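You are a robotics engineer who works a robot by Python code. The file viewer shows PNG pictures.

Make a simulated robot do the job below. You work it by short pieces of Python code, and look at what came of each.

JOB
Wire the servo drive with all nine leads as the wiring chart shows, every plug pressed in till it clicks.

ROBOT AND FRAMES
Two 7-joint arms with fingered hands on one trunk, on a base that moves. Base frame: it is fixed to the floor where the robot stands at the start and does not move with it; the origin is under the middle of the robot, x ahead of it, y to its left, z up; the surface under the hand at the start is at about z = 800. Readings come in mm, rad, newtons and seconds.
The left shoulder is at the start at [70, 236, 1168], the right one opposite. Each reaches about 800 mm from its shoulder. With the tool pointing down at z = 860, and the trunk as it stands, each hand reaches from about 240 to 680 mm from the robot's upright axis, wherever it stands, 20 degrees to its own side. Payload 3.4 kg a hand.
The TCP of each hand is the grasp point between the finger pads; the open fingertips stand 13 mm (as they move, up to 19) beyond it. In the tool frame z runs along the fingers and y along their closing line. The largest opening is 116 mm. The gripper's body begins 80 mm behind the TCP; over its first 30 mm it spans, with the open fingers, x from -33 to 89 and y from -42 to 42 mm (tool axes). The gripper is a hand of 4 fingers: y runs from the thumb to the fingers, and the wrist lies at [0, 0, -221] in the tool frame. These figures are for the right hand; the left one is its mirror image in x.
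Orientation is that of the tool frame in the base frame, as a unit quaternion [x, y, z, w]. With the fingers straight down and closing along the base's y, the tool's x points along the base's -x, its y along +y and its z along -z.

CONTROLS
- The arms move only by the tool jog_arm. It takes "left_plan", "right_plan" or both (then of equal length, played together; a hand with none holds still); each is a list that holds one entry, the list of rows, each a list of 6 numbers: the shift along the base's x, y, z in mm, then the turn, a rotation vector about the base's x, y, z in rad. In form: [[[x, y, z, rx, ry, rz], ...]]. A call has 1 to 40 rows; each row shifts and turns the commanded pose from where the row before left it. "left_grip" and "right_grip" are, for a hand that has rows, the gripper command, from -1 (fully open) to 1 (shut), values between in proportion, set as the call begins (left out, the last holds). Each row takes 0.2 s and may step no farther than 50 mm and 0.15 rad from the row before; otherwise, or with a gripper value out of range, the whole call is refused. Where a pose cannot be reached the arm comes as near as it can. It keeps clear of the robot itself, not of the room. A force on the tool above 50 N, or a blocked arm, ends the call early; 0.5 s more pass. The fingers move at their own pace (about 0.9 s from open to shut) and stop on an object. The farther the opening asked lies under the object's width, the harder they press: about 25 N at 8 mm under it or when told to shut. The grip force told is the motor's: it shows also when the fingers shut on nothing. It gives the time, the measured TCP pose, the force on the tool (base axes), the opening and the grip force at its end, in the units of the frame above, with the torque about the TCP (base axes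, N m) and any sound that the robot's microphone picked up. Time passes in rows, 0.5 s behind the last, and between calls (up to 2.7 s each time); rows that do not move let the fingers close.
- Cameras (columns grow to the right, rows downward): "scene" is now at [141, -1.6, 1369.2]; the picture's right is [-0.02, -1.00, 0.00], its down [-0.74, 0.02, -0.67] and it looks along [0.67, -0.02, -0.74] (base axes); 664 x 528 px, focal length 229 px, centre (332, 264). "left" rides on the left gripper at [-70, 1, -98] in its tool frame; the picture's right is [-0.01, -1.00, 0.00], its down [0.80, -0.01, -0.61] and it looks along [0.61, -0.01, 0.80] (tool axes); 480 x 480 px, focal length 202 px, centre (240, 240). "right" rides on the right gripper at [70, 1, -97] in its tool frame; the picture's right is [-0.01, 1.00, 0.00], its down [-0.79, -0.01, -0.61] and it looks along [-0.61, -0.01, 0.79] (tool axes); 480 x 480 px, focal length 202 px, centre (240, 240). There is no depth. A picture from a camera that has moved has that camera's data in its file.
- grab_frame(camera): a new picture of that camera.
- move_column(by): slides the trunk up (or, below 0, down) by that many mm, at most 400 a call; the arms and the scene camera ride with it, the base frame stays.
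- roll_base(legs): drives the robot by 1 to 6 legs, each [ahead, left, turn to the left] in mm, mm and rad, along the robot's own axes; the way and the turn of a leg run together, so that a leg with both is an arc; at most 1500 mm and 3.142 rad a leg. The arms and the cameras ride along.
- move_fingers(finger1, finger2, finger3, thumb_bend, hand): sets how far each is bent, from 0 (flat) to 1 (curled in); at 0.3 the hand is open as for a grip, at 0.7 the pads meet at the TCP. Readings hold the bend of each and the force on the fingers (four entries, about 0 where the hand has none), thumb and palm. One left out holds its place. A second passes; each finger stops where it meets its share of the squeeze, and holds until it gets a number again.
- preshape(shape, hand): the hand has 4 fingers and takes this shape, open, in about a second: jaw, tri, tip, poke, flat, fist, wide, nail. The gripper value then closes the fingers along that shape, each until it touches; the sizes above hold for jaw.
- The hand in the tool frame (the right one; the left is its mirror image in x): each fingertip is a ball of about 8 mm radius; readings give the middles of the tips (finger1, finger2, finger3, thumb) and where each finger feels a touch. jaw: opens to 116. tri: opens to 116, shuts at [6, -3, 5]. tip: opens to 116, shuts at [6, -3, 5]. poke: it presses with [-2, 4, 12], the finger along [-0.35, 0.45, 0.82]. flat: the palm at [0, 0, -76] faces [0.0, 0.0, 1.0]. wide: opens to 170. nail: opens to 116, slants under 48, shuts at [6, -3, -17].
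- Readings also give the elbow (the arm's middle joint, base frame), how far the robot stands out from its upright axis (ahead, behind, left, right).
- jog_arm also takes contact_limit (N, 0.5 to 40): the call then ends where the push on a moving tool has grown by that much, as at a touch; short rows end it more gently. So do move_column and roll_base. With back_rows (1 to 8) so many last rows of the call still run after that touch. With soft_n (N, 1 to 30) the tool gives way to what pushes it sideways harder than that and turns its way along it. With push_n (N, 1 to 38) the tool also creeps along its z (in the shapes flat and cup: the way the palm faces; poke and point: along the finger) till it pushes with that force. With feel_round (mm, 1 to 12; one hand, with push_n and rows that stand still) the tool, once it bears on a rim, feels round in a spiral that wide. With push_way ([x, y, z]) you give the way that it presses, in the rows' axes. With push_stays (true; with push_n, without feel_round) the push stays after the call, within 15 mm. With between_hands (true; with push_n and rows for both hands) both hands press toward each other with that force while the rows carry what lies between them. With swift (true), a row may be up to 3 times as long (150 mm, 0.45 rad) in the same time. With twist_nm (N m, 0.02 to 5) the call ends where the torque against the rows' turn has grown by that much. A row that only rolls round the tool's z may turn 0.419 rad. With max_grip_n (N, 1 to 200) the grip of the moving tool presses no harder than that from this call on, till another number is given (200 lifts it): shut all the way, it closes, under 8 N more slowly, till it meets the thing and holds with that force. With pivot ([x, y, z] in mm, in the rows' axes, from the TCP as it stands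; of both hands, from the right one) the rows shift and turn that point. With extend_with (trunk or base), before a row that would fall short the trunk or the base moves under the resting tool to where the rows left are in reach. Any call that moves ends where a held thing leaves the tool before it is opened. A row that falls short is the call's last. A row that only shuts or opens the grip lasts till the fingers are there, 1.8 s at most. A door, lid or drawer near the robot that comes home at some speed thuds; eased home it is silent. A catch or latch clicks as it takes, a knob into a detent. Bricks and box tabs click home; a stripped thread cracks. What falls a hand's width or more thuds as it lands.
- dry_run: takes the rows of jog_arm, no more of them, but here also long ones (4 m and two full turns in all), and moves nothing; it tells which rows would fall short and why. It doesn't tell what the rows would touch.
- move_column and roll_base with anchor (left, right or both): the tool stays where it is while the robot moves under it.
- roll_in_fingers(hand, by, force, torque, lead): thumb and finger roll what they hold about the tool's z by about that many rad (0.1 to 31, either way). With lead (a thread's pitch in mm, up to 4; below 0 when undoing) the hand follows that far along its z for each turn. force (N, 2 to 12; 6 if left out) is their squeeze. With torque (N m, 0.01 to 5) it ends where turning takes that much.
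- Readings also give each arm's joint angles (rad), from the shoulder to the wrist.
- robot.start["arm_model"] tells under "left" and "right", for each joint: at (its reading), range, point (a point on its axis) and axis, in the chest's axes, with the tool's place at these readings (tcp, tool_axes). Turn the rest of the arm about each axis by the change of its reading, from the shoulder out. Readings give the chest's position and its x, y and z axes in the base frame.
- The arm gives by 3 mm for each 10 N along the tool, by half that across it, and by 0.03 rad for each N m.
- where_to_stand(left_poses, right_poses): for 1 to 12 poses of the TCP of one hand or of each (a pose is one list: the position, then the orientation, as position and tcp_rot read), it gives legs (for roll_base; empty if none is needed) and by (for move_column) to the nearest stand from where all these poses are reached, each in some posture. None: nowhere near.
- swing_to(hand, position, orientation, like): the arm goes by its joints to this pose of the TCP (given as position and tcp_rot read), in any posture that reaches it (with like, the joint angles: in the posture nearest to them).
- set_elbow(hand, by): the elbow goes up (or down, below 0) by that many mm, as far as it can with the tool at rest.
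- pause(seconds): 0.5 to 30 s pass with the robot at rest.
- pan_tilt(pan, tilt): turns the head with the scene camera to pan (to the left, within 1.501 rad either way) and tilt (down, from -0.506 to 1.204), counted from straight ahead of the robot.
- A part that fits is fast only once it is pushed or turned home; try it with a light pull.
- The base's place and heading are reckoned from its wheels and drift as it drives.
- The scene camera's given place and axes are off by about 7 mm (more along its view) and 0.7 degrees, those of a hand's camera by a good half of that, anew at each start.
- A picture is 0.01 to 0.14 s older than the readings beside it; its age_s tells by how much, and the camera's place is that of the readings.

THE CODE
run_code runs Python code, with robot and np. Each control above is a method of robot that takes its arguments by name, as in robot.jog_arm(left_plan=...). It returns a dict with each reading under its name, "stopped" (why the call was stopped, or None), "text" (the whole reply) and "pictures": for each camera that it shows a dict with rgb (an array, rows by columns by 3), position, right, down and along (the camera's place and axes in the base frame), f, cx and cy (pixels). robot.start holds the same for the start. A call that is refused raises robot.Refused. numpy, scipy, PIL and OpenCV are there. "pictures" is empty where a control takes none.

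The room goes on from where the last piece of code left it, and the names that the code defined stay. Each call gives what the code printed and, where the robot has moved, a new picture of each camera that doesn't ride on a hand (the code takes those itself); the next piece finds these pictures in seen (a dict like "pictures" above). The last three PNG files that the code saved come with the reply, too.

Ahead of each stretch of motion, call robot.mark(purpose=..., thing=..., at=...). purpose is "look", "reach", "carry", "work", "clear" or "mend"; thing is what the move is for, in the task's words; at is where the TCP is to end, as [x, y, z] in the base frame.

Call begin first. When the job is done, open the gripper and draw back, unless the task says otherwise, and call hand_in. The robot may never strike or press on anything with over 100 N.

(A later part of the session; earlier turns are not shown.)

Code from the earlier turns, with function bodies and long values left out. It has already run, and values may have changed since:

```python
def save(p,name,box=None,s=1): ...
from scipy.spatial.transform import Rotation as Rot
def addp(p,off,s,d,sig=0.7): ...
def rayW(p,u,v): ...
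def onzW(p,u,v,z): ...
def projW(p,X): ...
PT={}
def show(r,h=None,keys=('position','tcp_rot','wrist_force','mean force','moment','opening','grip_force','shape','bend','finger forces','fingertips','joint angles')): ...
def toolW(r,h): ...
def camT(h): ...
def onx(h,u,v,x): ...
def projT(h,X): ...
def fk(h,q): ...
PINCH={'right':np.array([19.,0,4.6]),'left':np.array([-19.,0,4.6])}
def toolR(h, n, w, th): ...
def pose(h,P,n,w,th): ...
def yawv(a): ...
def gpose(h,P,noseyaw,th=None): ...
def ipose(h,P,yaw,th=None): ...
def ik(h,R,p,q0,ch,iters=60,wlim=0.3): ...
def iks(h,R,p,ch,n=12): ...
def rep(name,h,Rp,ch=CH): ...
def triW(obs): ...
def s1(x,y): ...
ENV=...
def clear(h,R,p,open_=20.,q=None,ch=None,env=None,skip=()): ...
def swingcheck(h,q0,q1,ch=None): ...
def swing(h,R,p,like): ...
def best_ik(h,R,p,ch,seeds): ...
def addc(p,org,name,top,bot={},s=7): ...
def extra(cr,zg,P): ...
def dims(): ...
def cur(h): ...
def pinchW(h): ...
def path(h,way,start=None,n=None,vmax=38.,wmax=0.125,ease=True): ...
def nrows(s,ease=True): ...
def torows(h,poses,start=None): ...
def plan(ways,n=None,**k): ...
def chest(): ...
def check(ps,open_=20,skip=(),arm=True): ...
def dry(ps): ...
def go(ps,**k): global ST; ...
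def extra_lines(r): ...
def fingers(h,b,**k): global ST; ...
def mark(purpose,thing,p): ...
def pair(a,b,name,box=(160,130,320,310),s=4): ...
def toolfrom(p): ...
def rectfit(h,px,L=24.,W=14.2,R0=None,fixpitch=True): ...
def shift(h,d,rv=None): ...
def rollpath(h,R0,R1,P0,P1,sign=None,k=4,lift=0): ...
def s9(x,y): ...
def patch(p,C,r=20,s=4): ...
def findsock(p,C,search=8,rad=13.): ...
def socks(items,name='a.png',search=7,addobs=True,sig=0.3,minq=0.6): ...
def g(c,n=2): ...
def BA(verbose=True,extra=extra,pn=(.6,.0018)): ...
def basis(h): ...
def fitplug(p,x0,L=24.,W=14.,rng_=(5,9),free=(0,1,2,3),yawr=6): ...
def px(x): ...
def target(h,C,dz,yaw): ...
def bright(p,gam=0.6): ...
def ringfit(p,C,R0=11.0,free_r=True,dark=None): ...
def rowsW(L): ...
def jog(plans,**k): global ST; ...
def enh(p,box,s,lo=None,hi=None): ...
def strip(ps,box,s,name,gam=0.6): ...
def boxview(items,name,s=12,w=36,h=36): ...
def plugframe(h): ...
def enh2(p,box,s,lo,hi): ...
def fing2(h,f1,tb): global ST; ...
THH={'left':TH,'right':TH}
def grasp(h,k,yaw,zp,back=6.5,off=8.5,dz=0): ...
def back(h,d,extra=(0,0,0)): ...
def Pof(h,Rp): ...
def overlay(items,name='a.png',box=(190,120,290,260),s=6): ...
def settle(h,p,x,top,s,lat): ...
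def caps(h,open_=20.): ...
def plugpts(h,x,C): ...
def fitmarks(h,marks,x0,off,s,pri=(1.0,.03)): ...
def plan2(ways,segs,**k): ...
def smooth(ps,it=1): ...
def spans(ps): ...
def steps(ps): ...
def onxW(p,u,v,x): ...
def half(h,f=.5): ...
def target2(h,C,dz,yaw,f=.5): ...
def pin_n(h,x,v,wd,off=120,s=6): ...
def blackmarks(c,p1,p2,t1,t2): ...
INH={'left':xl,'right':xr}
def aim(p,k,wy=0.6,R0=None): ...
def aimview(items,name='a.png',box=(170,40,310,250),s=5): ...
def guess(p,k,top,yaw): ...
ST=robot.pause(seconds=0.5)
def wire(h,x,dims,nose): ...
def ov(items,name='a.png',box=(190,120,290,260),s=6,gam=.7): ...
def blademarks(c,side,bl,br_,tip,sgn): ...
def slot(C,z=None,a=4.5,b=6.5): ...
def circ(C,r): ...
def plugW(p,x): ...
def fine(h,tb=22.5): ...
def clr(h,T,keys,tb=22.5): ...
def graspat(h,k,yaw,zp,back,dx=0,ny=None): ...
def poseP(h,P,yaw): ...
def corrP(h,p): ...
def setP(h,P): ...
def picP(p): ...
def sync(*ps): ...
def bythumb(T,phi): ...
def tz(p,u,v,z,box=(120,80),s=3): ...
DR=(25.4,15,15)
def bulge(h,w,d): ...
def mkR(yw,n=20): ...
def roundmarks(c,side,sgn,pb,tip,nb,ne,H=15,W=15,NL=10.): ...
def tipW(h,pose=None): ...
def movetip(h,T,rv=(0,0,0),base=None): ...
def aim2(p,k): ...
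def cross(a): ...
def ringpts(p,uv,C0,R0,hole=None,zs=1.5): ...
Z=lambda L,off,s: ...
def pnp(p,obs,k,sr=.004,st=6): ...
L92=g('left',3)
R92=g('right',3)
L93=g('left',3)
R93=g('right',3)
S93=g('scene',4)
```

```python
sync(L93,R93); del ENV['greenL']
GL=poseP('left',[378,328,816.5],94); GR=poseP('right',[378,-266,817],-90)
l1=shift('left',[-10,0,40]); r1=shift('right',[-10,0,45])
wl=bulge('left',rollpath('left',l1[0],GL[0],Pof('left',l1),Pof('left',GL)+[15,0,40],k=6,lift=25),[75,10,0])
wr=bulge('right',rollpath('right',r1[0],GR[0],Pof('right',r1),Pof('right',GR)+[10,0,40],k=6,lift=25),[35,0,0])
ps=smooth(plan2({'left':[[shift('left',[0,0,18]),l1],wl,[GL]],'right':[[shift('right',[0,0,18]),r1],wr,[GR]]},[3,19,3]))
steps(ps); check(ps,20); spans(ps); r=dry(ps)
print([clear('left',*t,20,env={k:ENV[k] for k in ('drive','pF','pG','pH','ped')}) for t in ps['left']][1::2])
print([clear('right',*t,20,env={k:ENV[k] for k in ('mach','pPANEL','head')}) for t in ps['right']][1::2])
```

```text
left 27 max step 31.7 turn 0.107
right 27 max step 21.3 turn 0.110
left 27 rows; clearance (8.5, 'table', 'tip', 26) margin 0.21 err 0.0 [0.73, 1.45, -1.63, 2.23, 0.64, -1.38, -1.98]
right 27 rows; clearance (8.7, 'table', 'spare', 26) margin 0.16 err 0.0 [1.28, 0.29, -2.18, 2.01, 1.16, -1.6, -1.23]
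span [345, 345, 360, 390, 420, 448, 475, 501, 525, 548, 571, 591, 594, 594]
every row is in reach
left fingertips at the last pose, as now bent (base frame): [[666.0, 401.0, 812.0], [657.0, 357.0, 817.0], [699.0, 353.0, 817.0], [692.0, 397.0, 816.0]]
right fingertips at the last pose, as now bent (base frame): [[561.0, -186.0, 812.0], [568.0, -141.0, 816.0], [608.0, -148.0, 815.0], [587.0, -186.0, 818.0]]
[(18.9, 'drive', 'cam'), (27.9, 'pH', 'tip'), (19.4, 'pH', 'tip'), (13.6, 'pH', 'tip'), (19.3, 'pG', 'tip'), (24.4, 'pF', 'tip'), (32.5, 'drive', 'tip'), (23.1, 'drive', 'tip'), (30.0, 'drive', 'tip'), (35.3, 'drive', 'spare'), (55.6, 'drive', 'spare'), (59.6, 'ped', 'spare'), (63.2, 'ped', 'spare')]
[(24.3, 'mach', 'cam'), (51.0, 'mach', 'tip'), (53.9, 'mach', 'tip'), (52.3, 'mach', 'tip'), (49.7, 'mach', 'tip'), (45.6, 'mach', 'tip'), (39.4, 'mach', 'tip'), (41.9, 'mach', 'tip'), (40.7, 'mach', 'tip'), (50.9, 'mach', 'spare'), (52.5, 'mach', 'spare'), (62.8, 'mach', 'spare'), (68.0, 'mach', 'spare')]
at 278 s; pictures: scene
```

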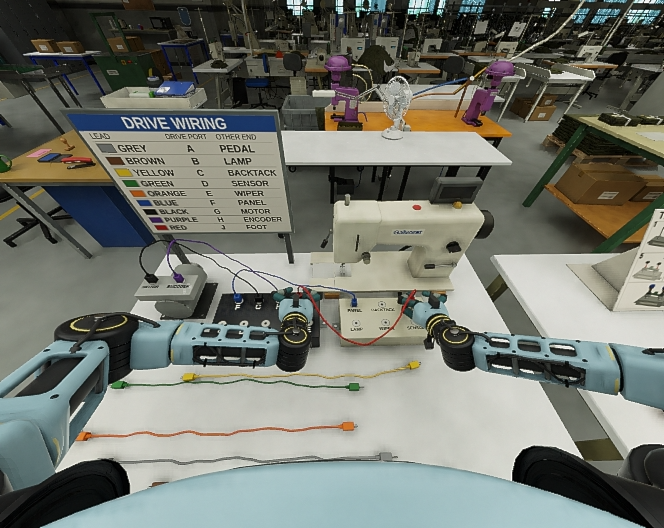

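```python
GL=poseP('left',[378,332,816.8],94); GR=poseP('right',[378,-268,817.5],-88)
l1=shift('left',[-35,0,45]); r1=shift('right',[-20,0,45])
wl=bulge('left',rollpath('left',l1[0],GL[0],Pof('left',l1),Pof('left',GL)+[15,0,45],k=6,lift=32),[62,10,0])
wr=bulge('right',rollpath('right',r1[0],GR[0],Pof('right',r1),Pof('right',GR)+[10,0,45],k=6,lift=30),[35,0,0])
ps=smooth(plan2({'left':[[shift('left',[0,0,18]),l1],wl,[GL]],'right':[[shift('right',[0,0,18]),r1],wr,[GR]]},[4,19,4]))
steps(ps); check(ps,20); r=dry(ps)
print([clear('left',*t,20,env={k:ENV[k] for k in ('drive','pF','pG','pH','ped')}) for t in ps['left']][1::2])
if 'every row' in r['text']:
    mark('mend','red lead: set down to grip the plugs at their necks',GL[1]); go(ps)
    for h in ('left','right'): print(ST[h+'_finger forces'],ST[h+'_fingertips'][0],ST[h+'_fingertips'][3])
    L94=g('left',3);R94=g('right',3)
    strip([L94,R94],(160,120,320,320),4,'a.png',gam=.8)
```

```text
left 29 max step 29.6 turn 0.107
right 29 max step 21.0 turn 0.111
left 29 rows; clearance (8.8, 'table', 'tip', 28) margin 0.18 err 0.0 [0.72, 1.46, -1.63, 2.23, 0.64, -1.37, -1.99]
right 29 rows; clearance (9.2, 'table', 'spare', 28) margin 0.13 err 0.0 [1.29, 0.28, -2.2, 2.02, 1.14, -1.6, -1.24]
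every row is in reach
left fingertips at the last pose, as now bent (base frame): [[666.0, 405.0, 813.0], [658.0, 361.0, 818.0], [699.0, 357.0, 818.0], [693.0, 400.0, 816.0]]
right fingertips at the last pose, as now bent (base frame): [[561.0, -188.0, 812.0], [566.0, -143.0, 816.0], [606.0, -149.0, 815.0], [587.0, -188.0, 818.0]]
[(20.0, 'drive', 'cam'), (33.7, 'pH', 'tip'), (37.6, 'pH', 'tip'), (37.8, 'pH', 'tip'), (41.6, 'pG', 'tip'), (51.4, 'pF', 'tip'), (48.4, 'drive', 'tip'), (40.0, 'drive', 'tip'), (36.3, 'drive', 'tip'), (42.2, 'drive', 'spare'), (57.0, 'drive', 'spare'), (61.3, 'ped', 'spare'), (58.7, 'ped', 'spare'), (61.8, 'ped', 'spare')]
left pinch [375.5 333.3 814.4] err [-2.4  1.3 -2.3] [-0.2  0.1  0.5] F [ 0.   0.3 -0.8] q [1.16, 1.45, -2.1, 2.23, 0.64, -1.34, -1.93]
right pinch [ 379.3 -267.7  815.6] err [ 1.4  0.3 -1.9] [ 0.1 -0.2 -0.3] F [-0.4  0.2 -0.2] q [1.2, 0.34, -2.13, 2.03, 1.06, -1.67, -1.27]
[5.3, 0.0, 0.0, 0.0, 5.2, 0.0] [-19.3, 17.2, 6.8] [-19.7, -10.7, 3.0]
[6.9, 0.0, 0.1, 0.0, 6.8, 0.1] [19.2, 20.1, 8.1] [18.5, -5.7, 1.3]
at 285 s; pictures: scene, a.png
```

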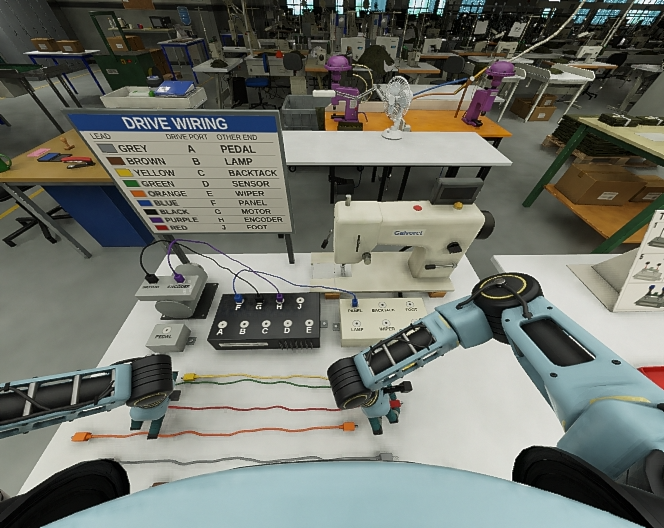

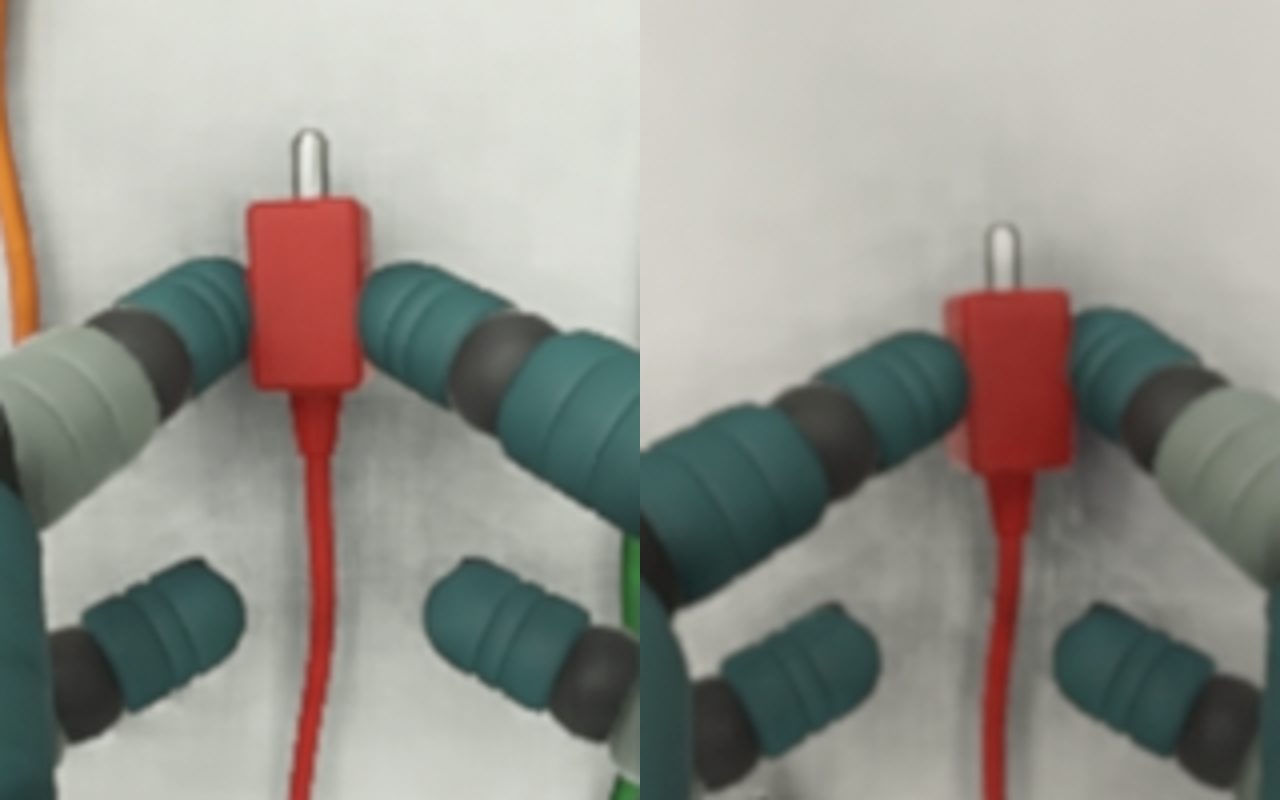

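```python
fingers('left',0.6); fingers('right',0.6)
L95=g('left',3);R95=g('right',3)
xl=fitplug(L95,[3,-3,1,0,0],25.4,15,rng_=(5,7),yawr=9); xr=fitplug(R95,[-1,6,0,0,0],25.4,15,rng_=(5,7),yawr=9); print(px(xl),px(xr)); print(plugW(L95,xl),plugW(R95,xr),picP(L95),picP(R95),pinchW('left'),pinchW('right'))
ov([(L95,xl,DR,10),(R95,xr,DR,10)],box=(200,140,290,270),s=7)
```

```text
left bend [0.6, 0.66, 0.66, 0.59] forces [0.0, 0.0, 0.1, 0.0, 0.0, 0.0] tips [-19.3, 22.8, 4.1] [-18.2, -22.1, 3.6] open 29.7 grip 0.1
right bend [0.6, 0.66, 0.66, 0.6] forces [0.0, 0.0, 0.1, 0.0, 0.0, 0.0] tips [19.1, 22.2, 5.0] [17.8, -22.0, 3.2] open 29.3 grip 0.0
[s 1.8 lat 0.6 top -0.3 yaw -6.2 pitch 0.0] [s -2.0 lat 1.9 top -1.5 yaw 6.9 pitch 0.0]
(array([375.9, 334.3, 815.6]), np.float64(100.71463974463316)) (array([ 375.8, -266.6,  812.9]), np.float64(-95.15838419499835)) [375.4 332.5 815.9] [ 377.7 -268.5  814.4] [375.5 333.2 814.5] [ 379.3 -268.   815.6]
at 287 s; pictures: scene, a.png
```

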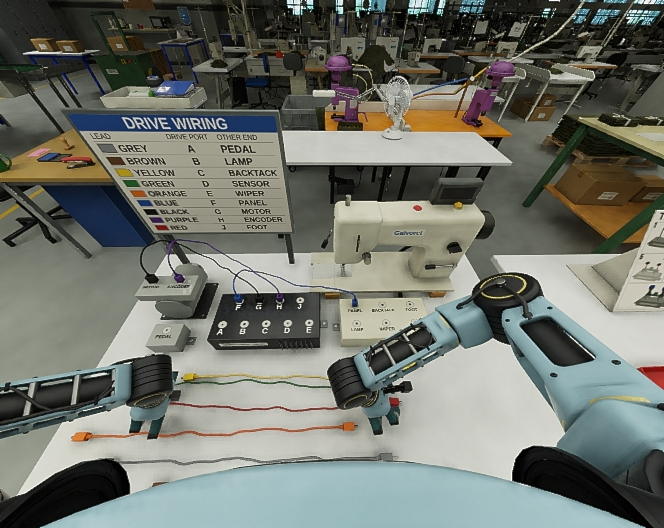

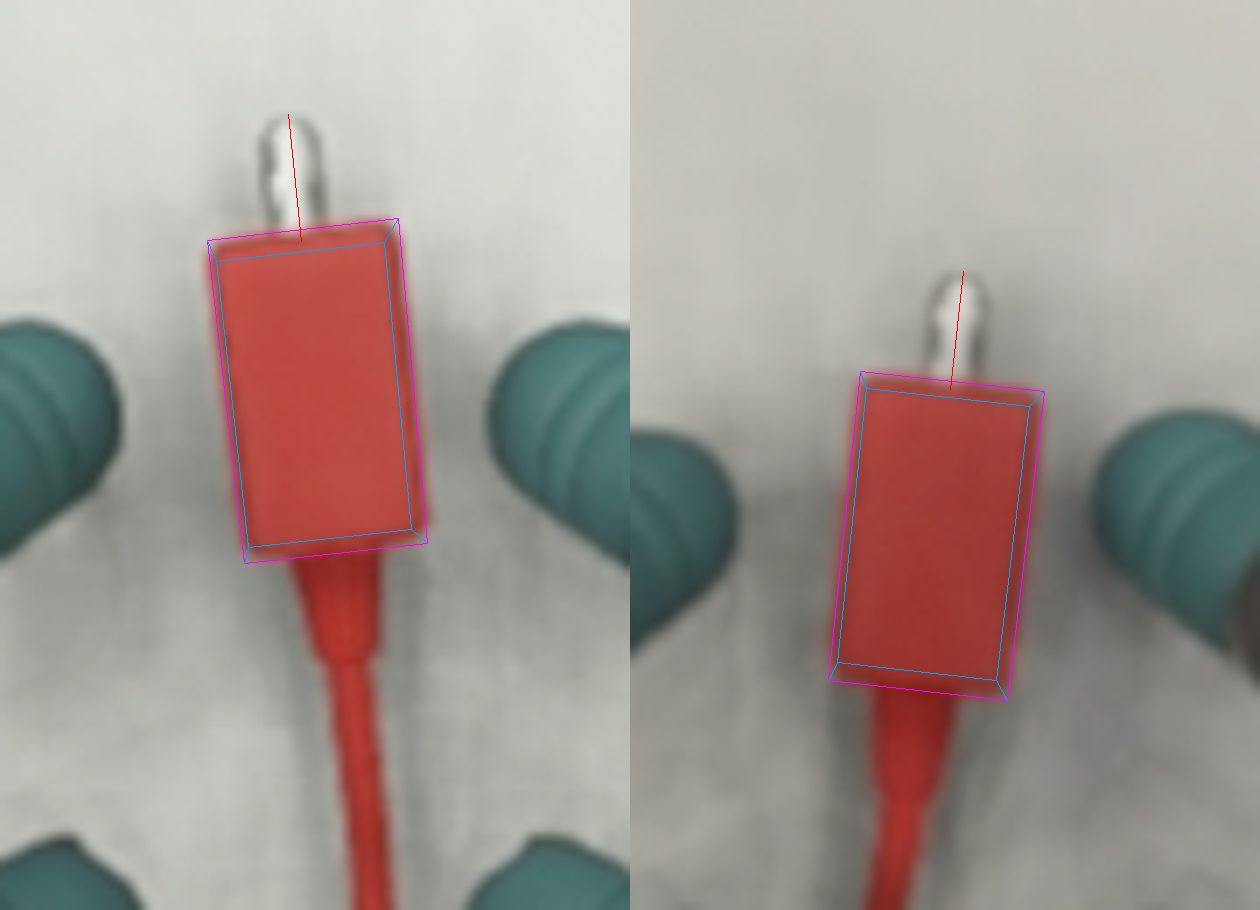

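```python
def neckpose(p,x,top,s=19.,th=25):
    h=p['cam']; C,yw=plugW(p,x); d=pinchW(h)-picP(p)
    THH[h]=np.radians(th)
    return poseP(h,C+d-s*yawv(yw)-[0,0,top],yw)
tl=neckpose(L95,xl,5.3); tr=neckpose(R95,xr,4.8); print(Pof('left',tl),Pof('right',tr))
mark('reach','red lead plugs: necks',tl[1])
ps=plan({'left':[tl],'right':[tr]},n=4); check(ps,30); go(ps)
L96=g('left',3);R96=g('right',3)
xl=fitplug(L96,[19,0,5,0,0],25.4,15,rng_=(3,3),yawr=3); xr=fitplug(R96,[19,0,5,0,0],25.4,15,rng_=(3,3),yawr=3); print(px(xl),px(xr)); print(picP(L96),picP(R96))
ov([(L96,xl,DR,10),(R96,xr,DR,10)],box=(200,100,290,250),s=6)
```

```text
[379.5 316.3 808.9] [ 379.1 -247.1  809.3]
left 4 rows; clearance (0.9, 'table', 'tip', 3) margin 0.30 err 0.0 [0.86, 1.38, -1.75, 2.18, 0.72, -1.39, -1.86]
right 4 rows; clearance (1.3, 'table', 'tip', 3) margin 0.35 err 0.0 [1.19, 0.36, -2.07, 1.99, 1.09, -1.6, -1.23]
left pinch [380.8 316.5 810.1] err [1.3 0.2 1.3] [-0.1  0.1 -0. ] F [-0.4 -0.2  2.6] q [1.16, 1.37, -2.07, 2.19, 0.74, -1.36, -1.82]
right pinch [ 378.7 -248.   811.3] err [-0.4 -0.9  2. ] [-0.2 -0.   0.1] F [ 0.7 -0.4  6.2] q [1.18, 0.36, -2.07, 2.0, 1.09, -1.61, -1.22]
[s 19.4 lat -0.9 top 5.1 yaw -0.3 pitch 0.0] [s 18.9 lat 0.1 top 4.4 yaw -0.0 pitch 0.0]
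[379.6 315.5 810.4] [ 379.2 -247.8  810.4]
at 288 s; pictures: scene, a.png
```

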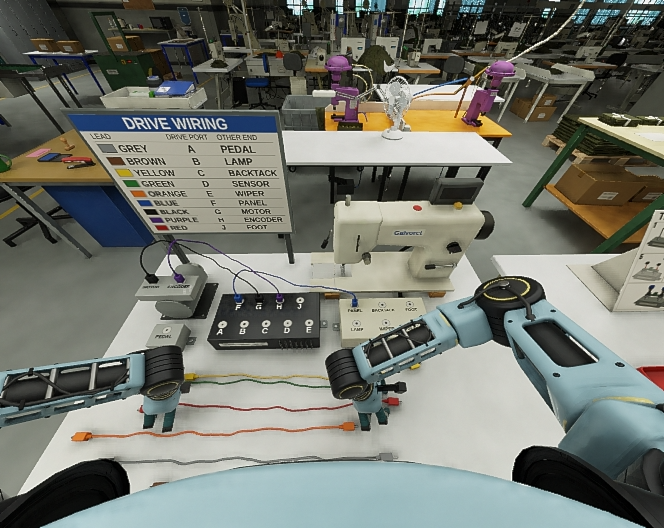

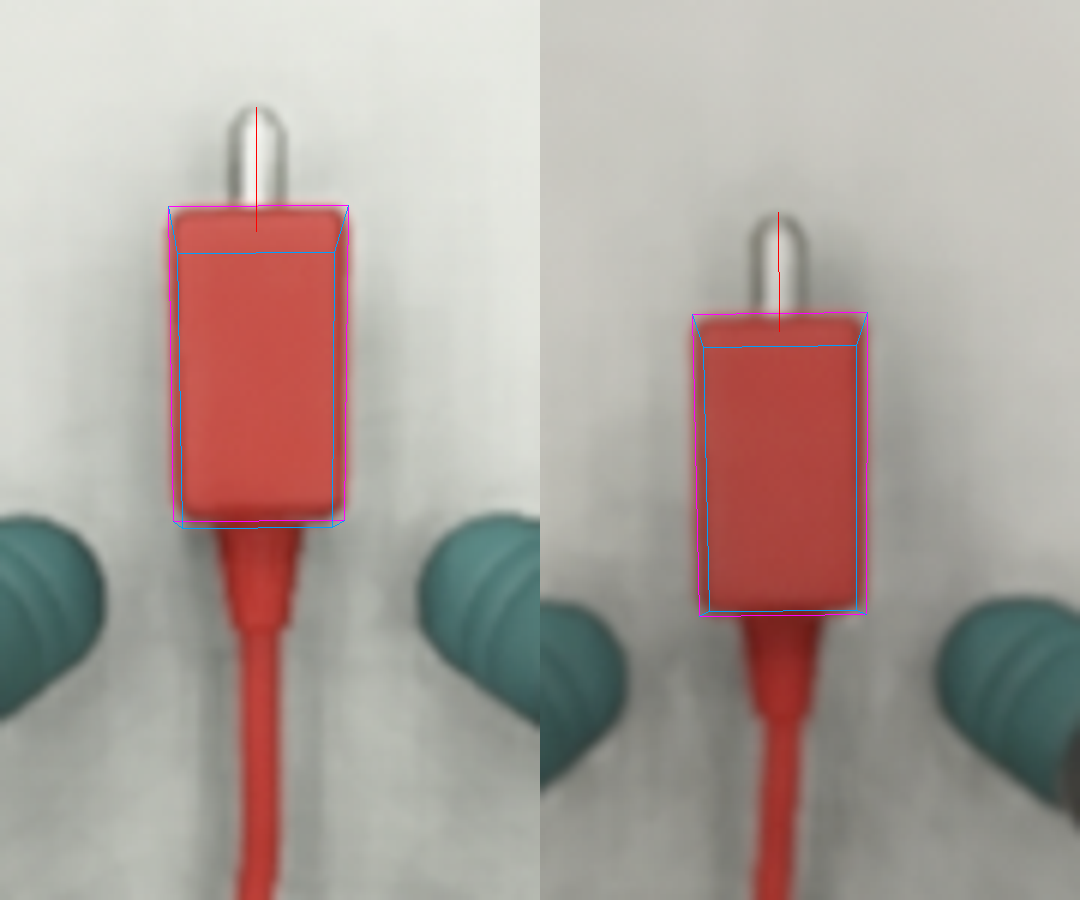

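```python
jog({'left':[[-.6,0,1.4]],'right':[[0,0,2.5]]})
fing2('left',0.71,0.705); fing2('right',0.71,0.705)
L97=g('left',3);R97=g('right',3)
xl=fitplug(L97,[20,0,5,0,0],25.4,15,rng_=(3,4),yawr=9); xr=fitplug(R97,[20,0,4,0,0],25.4,15,rng_=(3,4),yawr=9); print(px(xl),px(xr)); print(picP(L97),picP(R97),ST.get('left_touch'),ST.get('right_touch'))
ov([(L97,xl,DR,10),(R97,xr,DR,10)],box=(200,100,290,250),s=6)
```

```text
left pinch [380.  315.9 811. ] F [-0.3  1.6  3. ] mean [0. 0. 0.] M [0.09, -0.09, 0.0] fing 0.1 2.6
right pinch [ 378.6 -247.7  811.4] F [-0.1  0.2  0.2] mean [0. 0. 0.] M [-0.0, 0.01, 0.01] fing 0.0 0.0
  > stopped in row 1 (left hand): the held thing left the tool; the commanded pose is now the measured one
left bend [0.7, 0.66, 0.66, 0.7] forces [4.5, 0.1, 0.0, 0.1, 8.4, 0.0] tips [-18.9, 7.2, 5.1] [-18.6, -11.4, 6.3] F [-0.7 -0.2  3. ]
right bend [0.65, 0.66, 0.66, 0.7] forces [6.1, 0.1, 0.1, 0.0, 0.3, 0.0] tips [18.8, 13.7, 6.7] [19.5, -8.0, 4.0] F [-1.4  0.5  3.3]
[s 20.4 lat 0.5 top 5.0 yaw -3.0 pitch 0.0] [s 20.1 lat 2.5 top 2.6 yaw -1.4 pitch 0.0]
[381.6 315.8 811.4] [ 378.6 -247.1  812.5] [[-19.4, 0.4, 6.9], None, None, [-17.5, -8.4, 10.5]] [[14.9, 16.2, 14.8], None, None, None]
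at 292 s; pictures: scene, a.png
```

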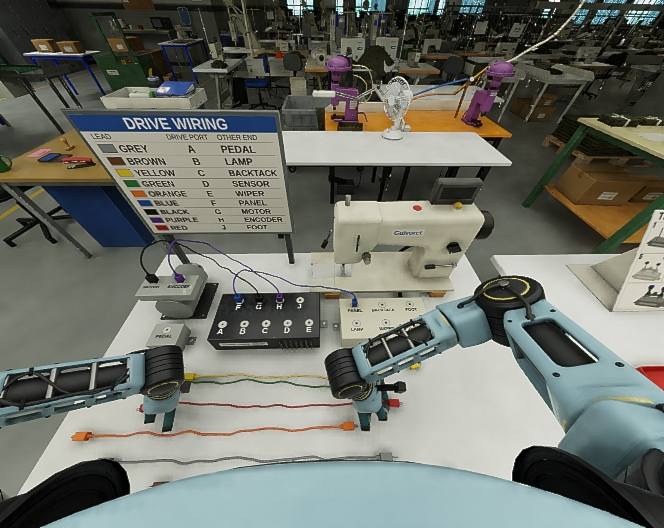

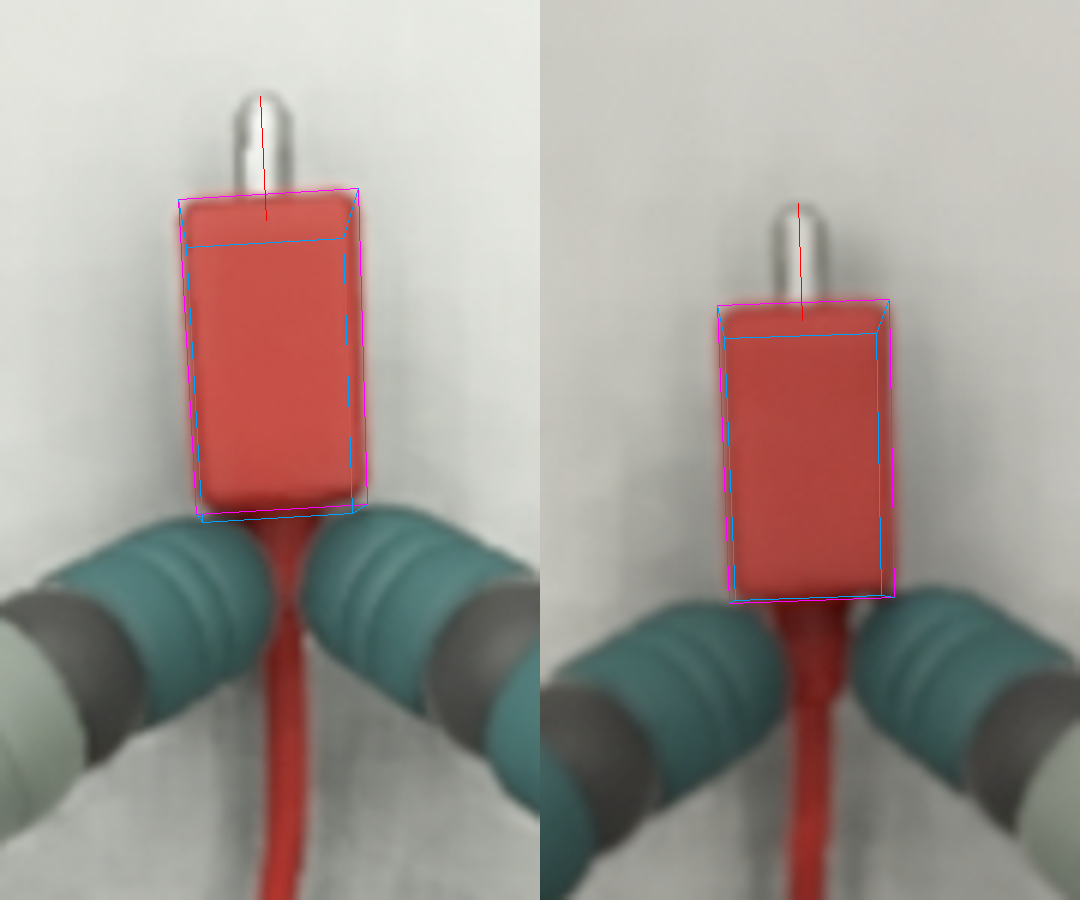

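```python
fing2('right',None,0.735); print(ST.get('right_touch'))
mark('carry','red lead',shift('left',[0,0,12])[1])
jog({'left':[[0,0,3],[0,0,4],[0,0,5]],'right':[[0,0,3],[0,0,4],[0,0,5]]})
for h in ('left','right'): print(ST[h+'_finger forces'],ST[h+'_fingertips'][0],ST[h+'_fingertips'][3],ST.get(h+'_touch'))
L98=g('left',3);R98=g('right',3)
xl=fitplug(L98,[20,0,5,0,0],25.4,15,rng_=(3,5),yawr=9); xr=fitplug(R98,[20,3,3,0,0],25.4,15,rng_=(3,5),yawr=9); print(px(xl),px(xr))
ov([(L98,xl,DR,10),(R98,xr,DR,10)],box=(200,100,290,250),s=6)
```

```text
right bend [0.66, 0.66, 0.66, 0.69] forces [6.3, 0.0, 0.0, 0.0, 0.3, 0.0] tips [18.9, 13.1, 7.6] [18.2, -11.0, 4.8] F [-1.6  0.5  6.4]
[[13.9, 14.1, 15.2], None, None, None]
left pinch [379.3 316.  821.5] F [-0.1 -0.   0.4] mean [0. 0. 0.] M [-0.0, -0.03, -0.02] fing 0.1 0.0
right pinch [ 379.7 -247.   820.4] F [-0.1  1.5  2.3] mean [0. 0. 0.] M [-0.09, -0.01, -0.01] fing 0.0 2.7
  > stopped in row 3 (left hand): the held thing left the tool; the commanded pose is now the measured one
[0.1, 0.0, 0.1, 0.0, 0.0, 0.0] [-18.3, 7.2, 4.1] [-19.8, -8.4, 4.7] None
[0.0, 0.1, 0.0, 0.0, 2.7, 0.0] [18.1, 10.0, 6.9] [18.8, -3.8, 2.9] [None, None, None, [22.2, -1.6, 9.5]]
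[s 20.7 lat -1.6 top -7.0 yaw 0.9 pitch 0.0] [s 19.3 lat -1.3 top -5.5 yaw 2.1 pitch 0.0]
at 295 s; pictures: scene, a.png
```

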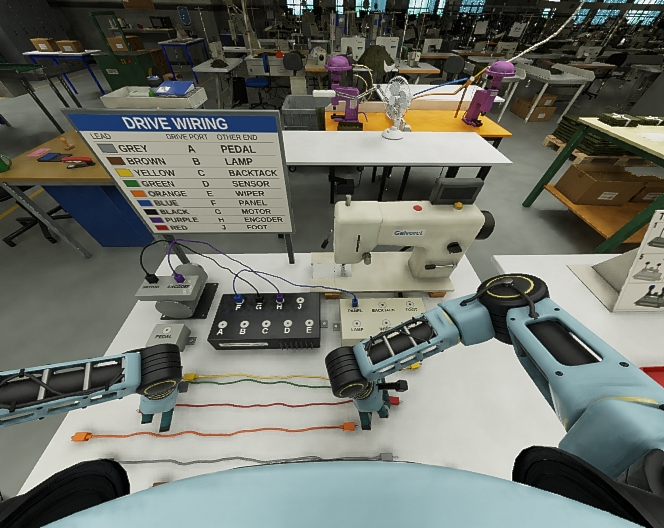

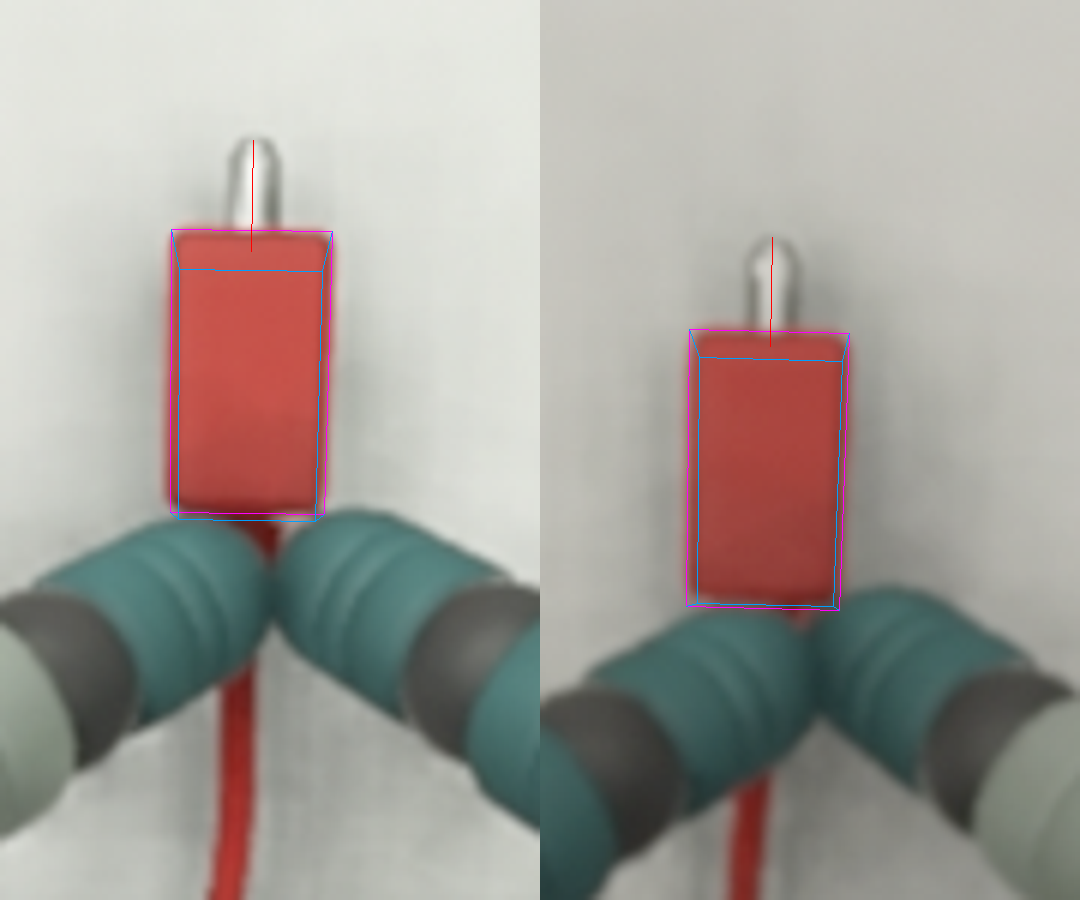

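```python
sync(L98,R98)
fingers('left',0.6); fingers('right',0.6)
L99=g('left',3);R99=g('right',3)
xl=fitplug(L99,[20,-1,-7,0,0],25.4,15,rng_=(3,5),yawr=6); xr=fitplug(R99,[19,-1,-6,0,0],25.4,15,rng_=(3,5),yawr=6); print(px(xl),px(xr),picP(L99),picP(R99),pinchW('left'),pinchW('right'))
tl=neckpose(L99,xl,3.4,s=6.5); tr=neckpose(R99,xr,2.9,s=6.5); print(Pof('left',tl),Pof('right',tr))
mark('mend','red lead plugs: side pinch again',tl[1])
go(plan({'left':[tl],'right':[tr]},n=4))
L100=g('left',3);R100=g('right',3)
xl=fitplug(L100,[6.5,0,3,0,0],25.4,15,rng_=(3,3),yawr=3); xr=fitplug(R100,[6.5,0,3,0,0],25.4,15,rng_=(3,3),yawr=3); print(px(xl),px(xr)); print(picP(L100),picP(R100))
```

```text
left bend [0.61, 0.66, 0.66, 0.61] forces [0.0, 0.0, 0.0, 0.0, 0.1, 0.0] tips [-19.0, 22.1, 4.4] [-19.6, -21.4, 5.4] open 29.4 grip 0.0
right bend [0.62, 0.66, 0.66, 0.6] forces [0.0, 0.0, 0.1, 0.0, 0.0, 0.0] tips [19.2, 20.2, 5.7] [19.0, -23.4, 4.8] open 27.9 grip 0.0
[s 18.0 lat -2.8 top -5.2 yaw -2.6 pitch 0.0] [s 20.4 lat -3.0 top -6.2 yaw 1.9 pitch 0.0] [380.  315.4 820.8] [ 380.1 -246.4  820.3] [379.4 315.8 821.4] [ 379.9 -247.   819.5]
[374.8 326.7 812.8] [ 381.9 -261.2  810.5]
left pinch [375.9 326.3 812.1] err [ 1.1 -0.4 -0.6] [-0.1 -0.2 -0. ] F [ 1.4  1.2 -0.9] q [1.16, 1.42, -2.06, 2.19, 0.75, -1.34, -1.83]
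right pinch [ 382.3 -263.2  809.6] err [ 0.4 -2.  -0.8] [0.1 0.2 0.1] F [-0.7 -0.6 -0.5] q [1.19, 0.42, -2.07, 2.02, 1.08, -1.6, -1.23]
[s 6.4 lat -0.1 top 3.4 yaw 0.1 pitch 0.0] [s 6.7 lat 0.2 top 2.5 yaw 0.1 pitch 0.0]
[376.8 327.1 811.9] [ 381.8 -262.   811.4]
at 298 s; pictures: scene
```

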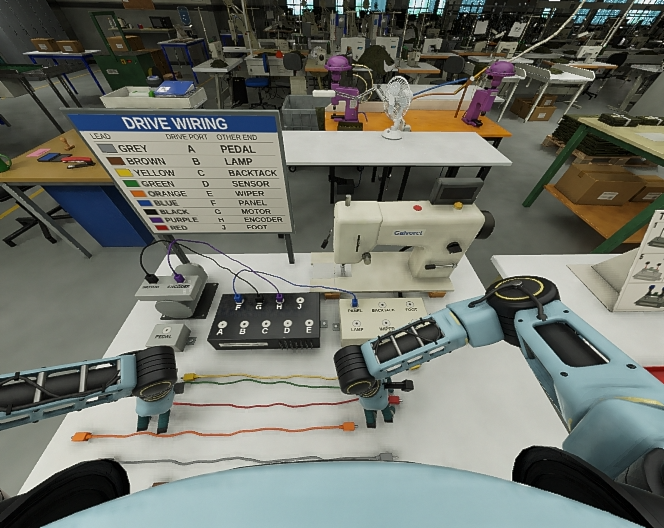

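```python
fing2('left',0.685,0.675); fing2('right',0.685,0.675)
L101=g('left',3);R101=g('right',3)
xl=fitplug(L101,[7,-2,3,0,0],25.4,15,rng_=(3,4),yawr=6); xr=fitplug(R101,[7,2,2,0,0],25.4,15,rng_=(3,4),yawr=6); print(px(xl),px(xr),ST.get('left_touch'),ST.get('right_touch'))
ov([(L101,xl,DR,10),(R101,xr,DR,10)],box=(200,120,290,250),s=6)
```

```text
left bend [0.66, 0.66, 0.66, 0.67] forces [8.0, 0.1, 0.1, 0.0, 7.9, 0.0] tips [-18.7, 12.7, 5.8] [-18.2, -13.7, 5.1] F [-0.2 -0.   0.6]
right bend [0.65, 0.66, 0.66, 0.67] forces [11.7, 0.0, 0.0, 0.1, 7.0, 0.0] tips [19.8, 15.2, 6.9] [18.8, -12.5, 5.1] F [-0.6  0.6  2.5]
[s 6.1 lat -0.2 top 3.4 yaw 2.0 pitch 0.0] [s 6.6 lat 1.4 top 2.7 yaw -0.4 pitch 0.0] [[-18.0, 8.4, 4.7], None, None, [-18.2, -7.4, 4.7]] [[17.2, 12.8, 10.4], None, None, [19.3, -6.9, 5.5]]
at 300 s; pictures: scene, a.png
```

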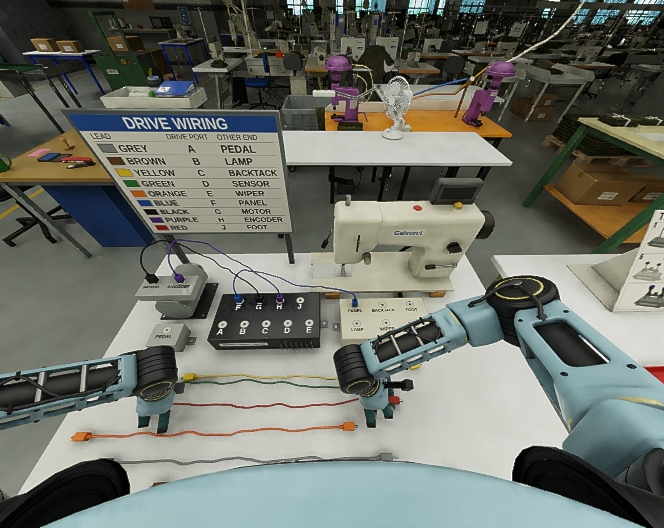

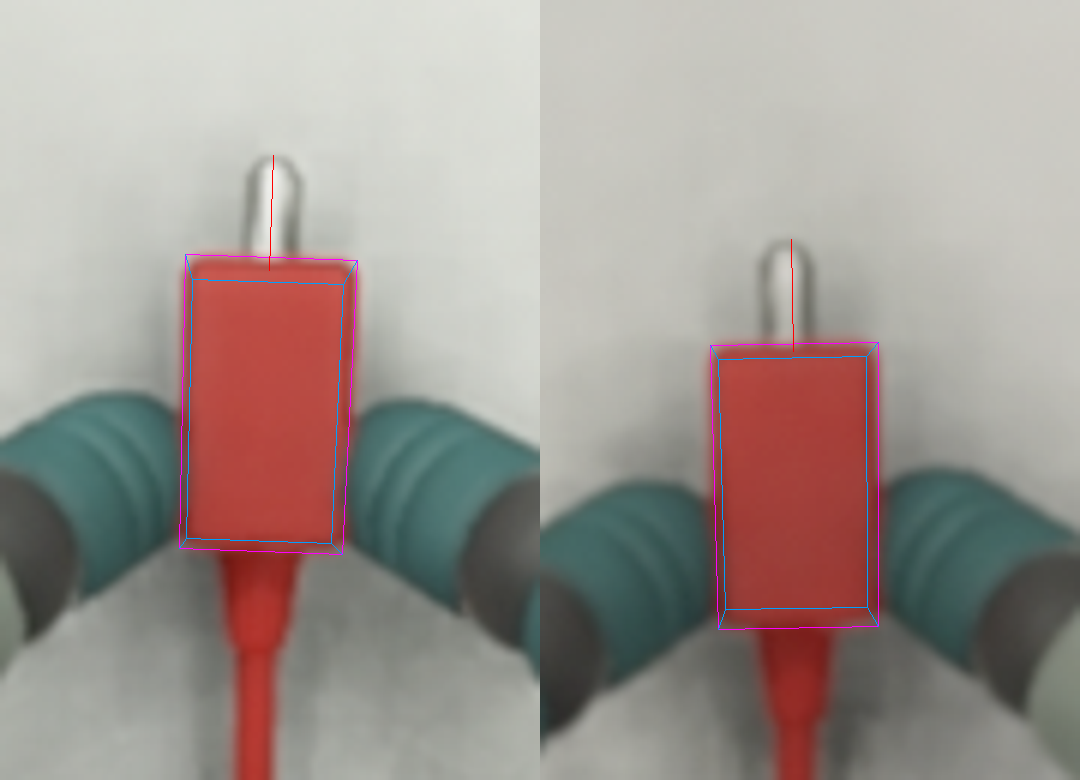

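```python
mark('carry','red lead',shift('left',[0,0,15])[1])
jog({'left':[[0,0,6],[2,0,9]],'right':[[0,0,6],[2,0,9]]})
for h in ('left','right'): print(ST[h+'_finger forces'],ST[h+'_fingertips'][0],ST[h+'_fingertips'][3],ST.get(h+'_touch'))
L102=g('left',3);R102=g('right',3)
xl=fitplug(L102,[7,-2,3,0,0],25.4,15,rng_=(3,4),yawr=6); xr=fitplug(R102,[7,2,2,0,0],25.4,15,rng_=(3,4),yawr=6); print(px(xl),px(xr))
ov([(L102,xl,DR,10),(R102,xr,DR,10)],box=(200,120,290,250),s=5)
sync(L102,R102)
INH['left']=np.append(xl,np.radians(4)); INH['right']=np.append(xr,np.radians(-6))
def pitched(h,T,deg,P):
    R=Rot.from_rotvec([0,np.radians(deg),0]).as_matrix()@T[0]; return R,np.array(P,float)-R@PINCH[h]
def carry(TL,TR,ML,MR,deg=35,n=(4,15,7),fl=(0,0,0),fr=(0,0,0),l1=(45,-3,55),r1=(45,3,55)):
    ways={}
    for h,T,M,f,d in (('left',TL,ML,fl,l1),('right',TR,MR,fr,r1)):
        a0=shift(h,np.array(d)*[.2,.2,.45]); a1=shift(h,d); Tm=pitched(h,T,deg,M)
        w=bulge(h,rollpath(h,a1[0],Tm[0],Pof(h,a1),M,k=6),f)
        ways[h]=[[a0,a1],w,[pitched(h,T,deg*.3,Pof(h,T)*[1,1,0]+[0,0,Pof(h,T)[2]*.55+M[2]*.45]),T]]
    return smooth(plan2(ways,n))
TL=target('left',PT['J'],28,5); TR=target('right',PT['FOOT'],28,-6)
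ps=carry(TL,TR,[612,-10,965],[615,-356,950],fl=(45,35,45),fr=(45,0,45))
steps(ps); check(ps,20); spans(ps); r=dry(ps)
print([clear('left',*t,20,env={k:ENV[k] for k in ('drive','pF','pG','pH','ped')})[0] for t in ps['left']][1::2])
print([clear('right',*t,20,env={k:ENV[k] for k in ('mach','pPANEL','head','knob')})[0] for t in ps['right']][1::2])
print([Pof('left',t).round().tolist() for t in ps['left']][1::2])
```

```text
left pinch [379.5 328.1 826.7] F [ 0.2  1.2 -0.1] mean [0. 0. 0.] M [-0.0, 0.01, 0.01] fing 8.4 8.4
right pinch [ 382.7 -262.3  825.7] F [ 0.9  0.3 -0.5] mean [0. 0. 0.] M [0.0, -0.01, 0.01] fing 3.6 3.6
[8.4, 0.1, 0.1, 0.1, 8.4, 0.0] [-18.6, 14.3, 5.2] [-18.0, -12.5, 5.2] [[-17.6, 7.8, 5.9], None, None, [-18.7, -7.9, 5.0]]
[3.6, 0.1, 0.0, 0.0, 3.6, 0.1] [18.9, 10.7, 5.4] [16.4, -17.1, 6.1] [[18.0, 5.3, 6.6], None, None, [16.8, -10.6, 5.7]]
[s 6.2 lat -0.3 top 2.2 yaw 1.8 pitch 0.0] [s 6.4 lat -2.9 top 1.4 yaw -1.3 pitch 0.0]
left 28 max step 31.5 turn 0.109
right 28 max step 28.2 turn 0.114
left 28 rows; clearance (23.1, 'table', 'tip', 0) margin 0.25 err 0.0 [0.93, 0.62, -1.69, 2.03, -0.27, -1.44, 0.17]
right 28 rows; clearance (22.2, 'table', 'tip', 0) margin 0.25 err 0.0 [0.76, 1.25, -1.57, 2.19, -0.45, -0.98, 0.28]
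span [589, 587, 582, 566, 546, 521, 491, 455, 414, 369, 342, 336, 333, 333]
every row is in reach
left fingertips at the last pose, as now bent (base frame): [[871.0, -5.0, 917.0], [865.0, -10.0, 961.0], [872.0, 32.0, 960.0], [875.0, 22.0, 917.0]]
right fingertips at the last pose, as now bent (base frame): [[807.0, -304.0, 906.0], [803.0, -295.0, 951.0], [796.0, -336.0, 950.0], [803.0, -333.0, 907.0]]
[51.9, 54.5, 60.7, 63.6, 69.1, 83.9, 74.9, 68.3, 60.4, 54.0, 49.6, 41.5, 30.0, 23.7]
[53.4, 46.9, 50.1, 56.5, 72.4, 86.8, 80.2, 77.8, 81.1, 81.5, 75.1, 63.8, 47.7, 29.3]
[[385.0, 328.0, 844.0], [408.0, 326.0, 871.0], [446.0, 310.0, 897.0], [488.0, 279.0, 925.0], [525.0, 243.0, 948.0], [556.0, 203.0, 965.0], [579.0, 157.0, 974.0], [595.0, 105.0, 975.0], [605.0, 49.0, 972.0], [613.0, -3.0, 965.0], [624.0, -16.0, 957.0], [631.0, -20.0, 945.0], [632.0, -20.0, 927.0], [632.0, -20.0, 916.0]]
at 301 s; pictures: scene, a.png
```

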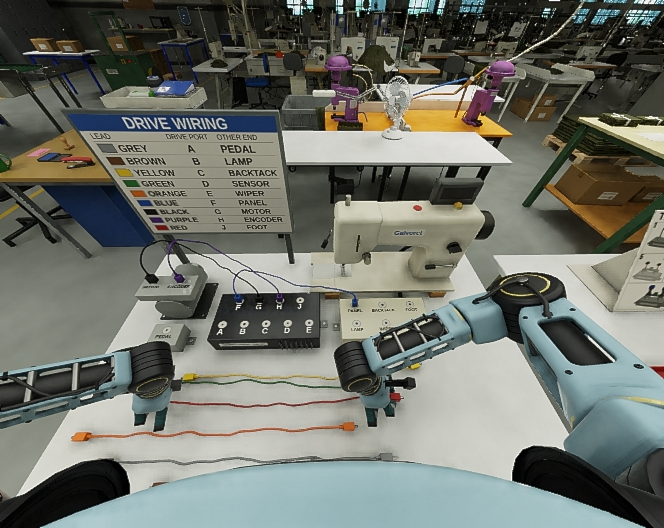

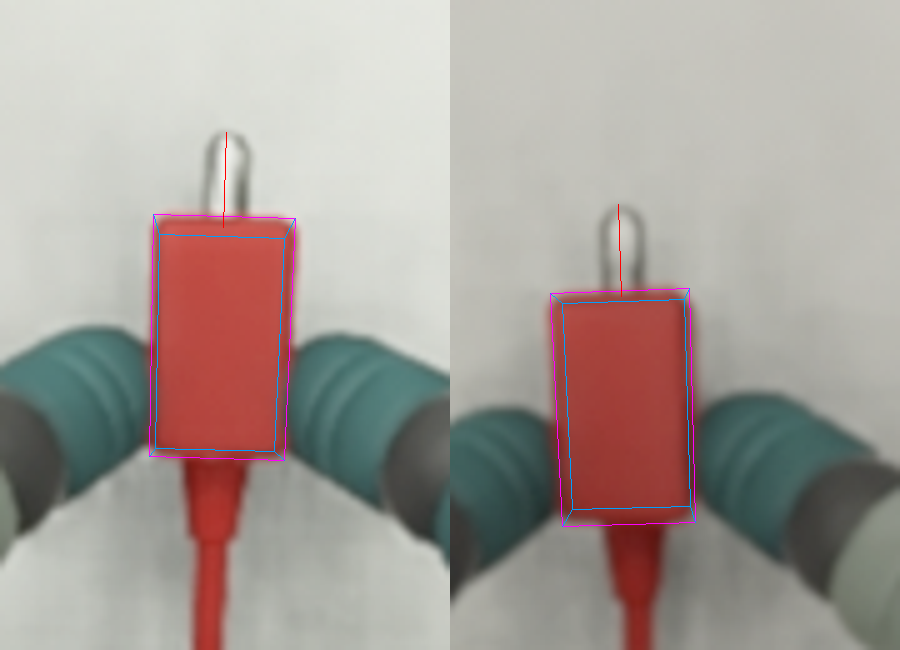

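```python
fing2('right',None,0.665)
R103=g('right',3); xr=fitplug(R103,[7,1,2,0,0],25.4,15,rng_=(3,5),yawr=9); print(px(xr))
ov([(R103,xr,DR,10)],box=(200,120,290,250),s=5)
```

```text
right bend [0.65, 0.66, 0.66, 0.64] forces [5.6, 0.0, 0.0, 0.0, 5.6, 0.0] tips [18.9, 14.2, 7.5] [18.2, -13.3, 2.6] F [-0.2  0.  -0.1]
[s 6.0 lat 0.2 top 2.7 yaw -6.6 pitch 0.0]
at 302 s; pictures: scene, a.png
```

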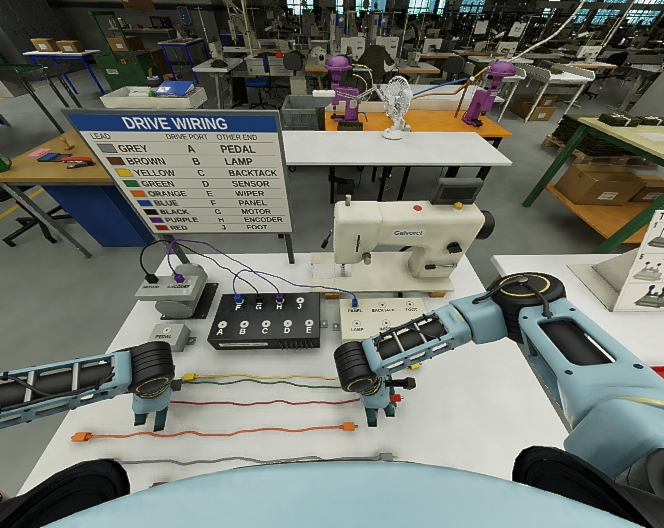

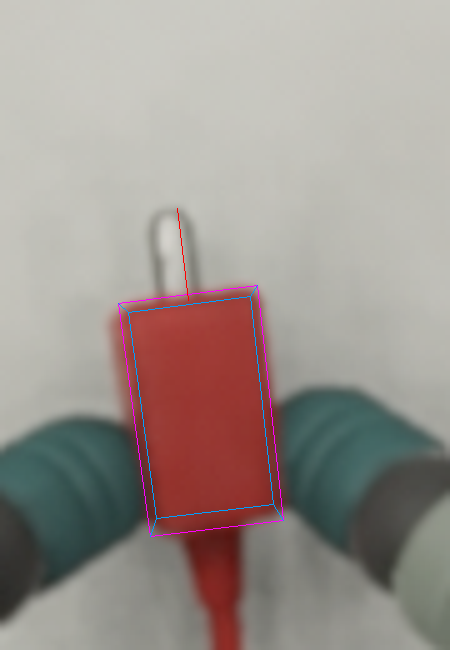

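```python
INH['right']=np.append(xr,np.radians(-9)); INH['left'][5]=np.radians(1)
TL=target('left',PT['J'],26,3); TR=target('right',PT['FOOT'],26,-10)
ps=carry(TL,TR,[612,-10,965],[615,-356,950],fl=(45,30,45),fr=(45,0,45))
check(ps,20); r=dry(ps)
if 'every row' in r['text']:
    mark('carry','red lead plugs to J and FOOT',TL[1]); go(ps)
    for h in ('left','right'): print(ST[h+'_finger forces'],ST[h+'_fingertips'][0],ST[h+'_fingertips'][3],ST.get(h+'_touch'))
    L104=g('left',3);R104=g('right',3);S104=g('scene',3)
    strip([L104,R104],(210,120,280,240),10,'a.png',gam=.55); save(S104,'b.png',box=(180,200,480,380),s=4); strip([L104,R104],(0,0,480,200),2,'c.png',gam=.7)
```

```text
left 28 rows; clearance (23.0, 'pH', 'tip', 27) margin 0.25 err 0.0 [0.94, 0.6, -1.71, 2.02, -0.26, -1.46, 0.2]
right 28 rows; clearance (22.1, 'table', 'tip', 0) margin 0.26 err 0.0 [0.76, 1.27, -1.57, 2.18, -0.48, -0.93, 0.4]
every row is in reach
left fingertips at the last pose, as now bent (base frame): [[871.0, -4.0, 914.0], [866.0, -9.0, 959.0], [871.0, 33.0, 957.0], [874.0, 23.0, 915.0]]
right fingertips at the last pose, as now bent (base frame): [[809.0, -305.0, 904.0], [802.0, -301.0, 950.0], [795.0, -342.0, 945.0], [800.0, -331.0, 904.0]]
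left pinch [631.  -21.1 912.7] err [-0.9 -1.  -1.5] [0.  0.3 0.1] F [-0.4 -0.3  0.1] q [1.17, 0.56, -1.93, 2.03, -0.15, -1.51, 0.37]
right pinch [ 619.9 -354.8  905.1] err [-0.4  1.4  1.6] [-0.2 -0.3 -0.5] F [-1.  -0.4 -0.3] q [0.88, 1.26, -1.71, 2.18, -0.48, -0.97, 0.44]
[6.6, 0.0, 0.0, 0.1, 6.7, 0.0] [-19.3, 12.6, 5.5] [-18.5, -10.5, 4.5] [[-18.3, 6.7, 4.3], None, None, [-17.7, -8.7, 4.4]]
[5.3, 0.0, 0.0, 0.0, 5.4, 0.0] [18.9, 15.3, 7.9] [17.2, -12.3, 2.8] [[18.1, 9.4, 6.3], None, None, [18.8, -7.1, 3.9]]
at 310 s; pictures: scene, a.png, b.png, c.png
```

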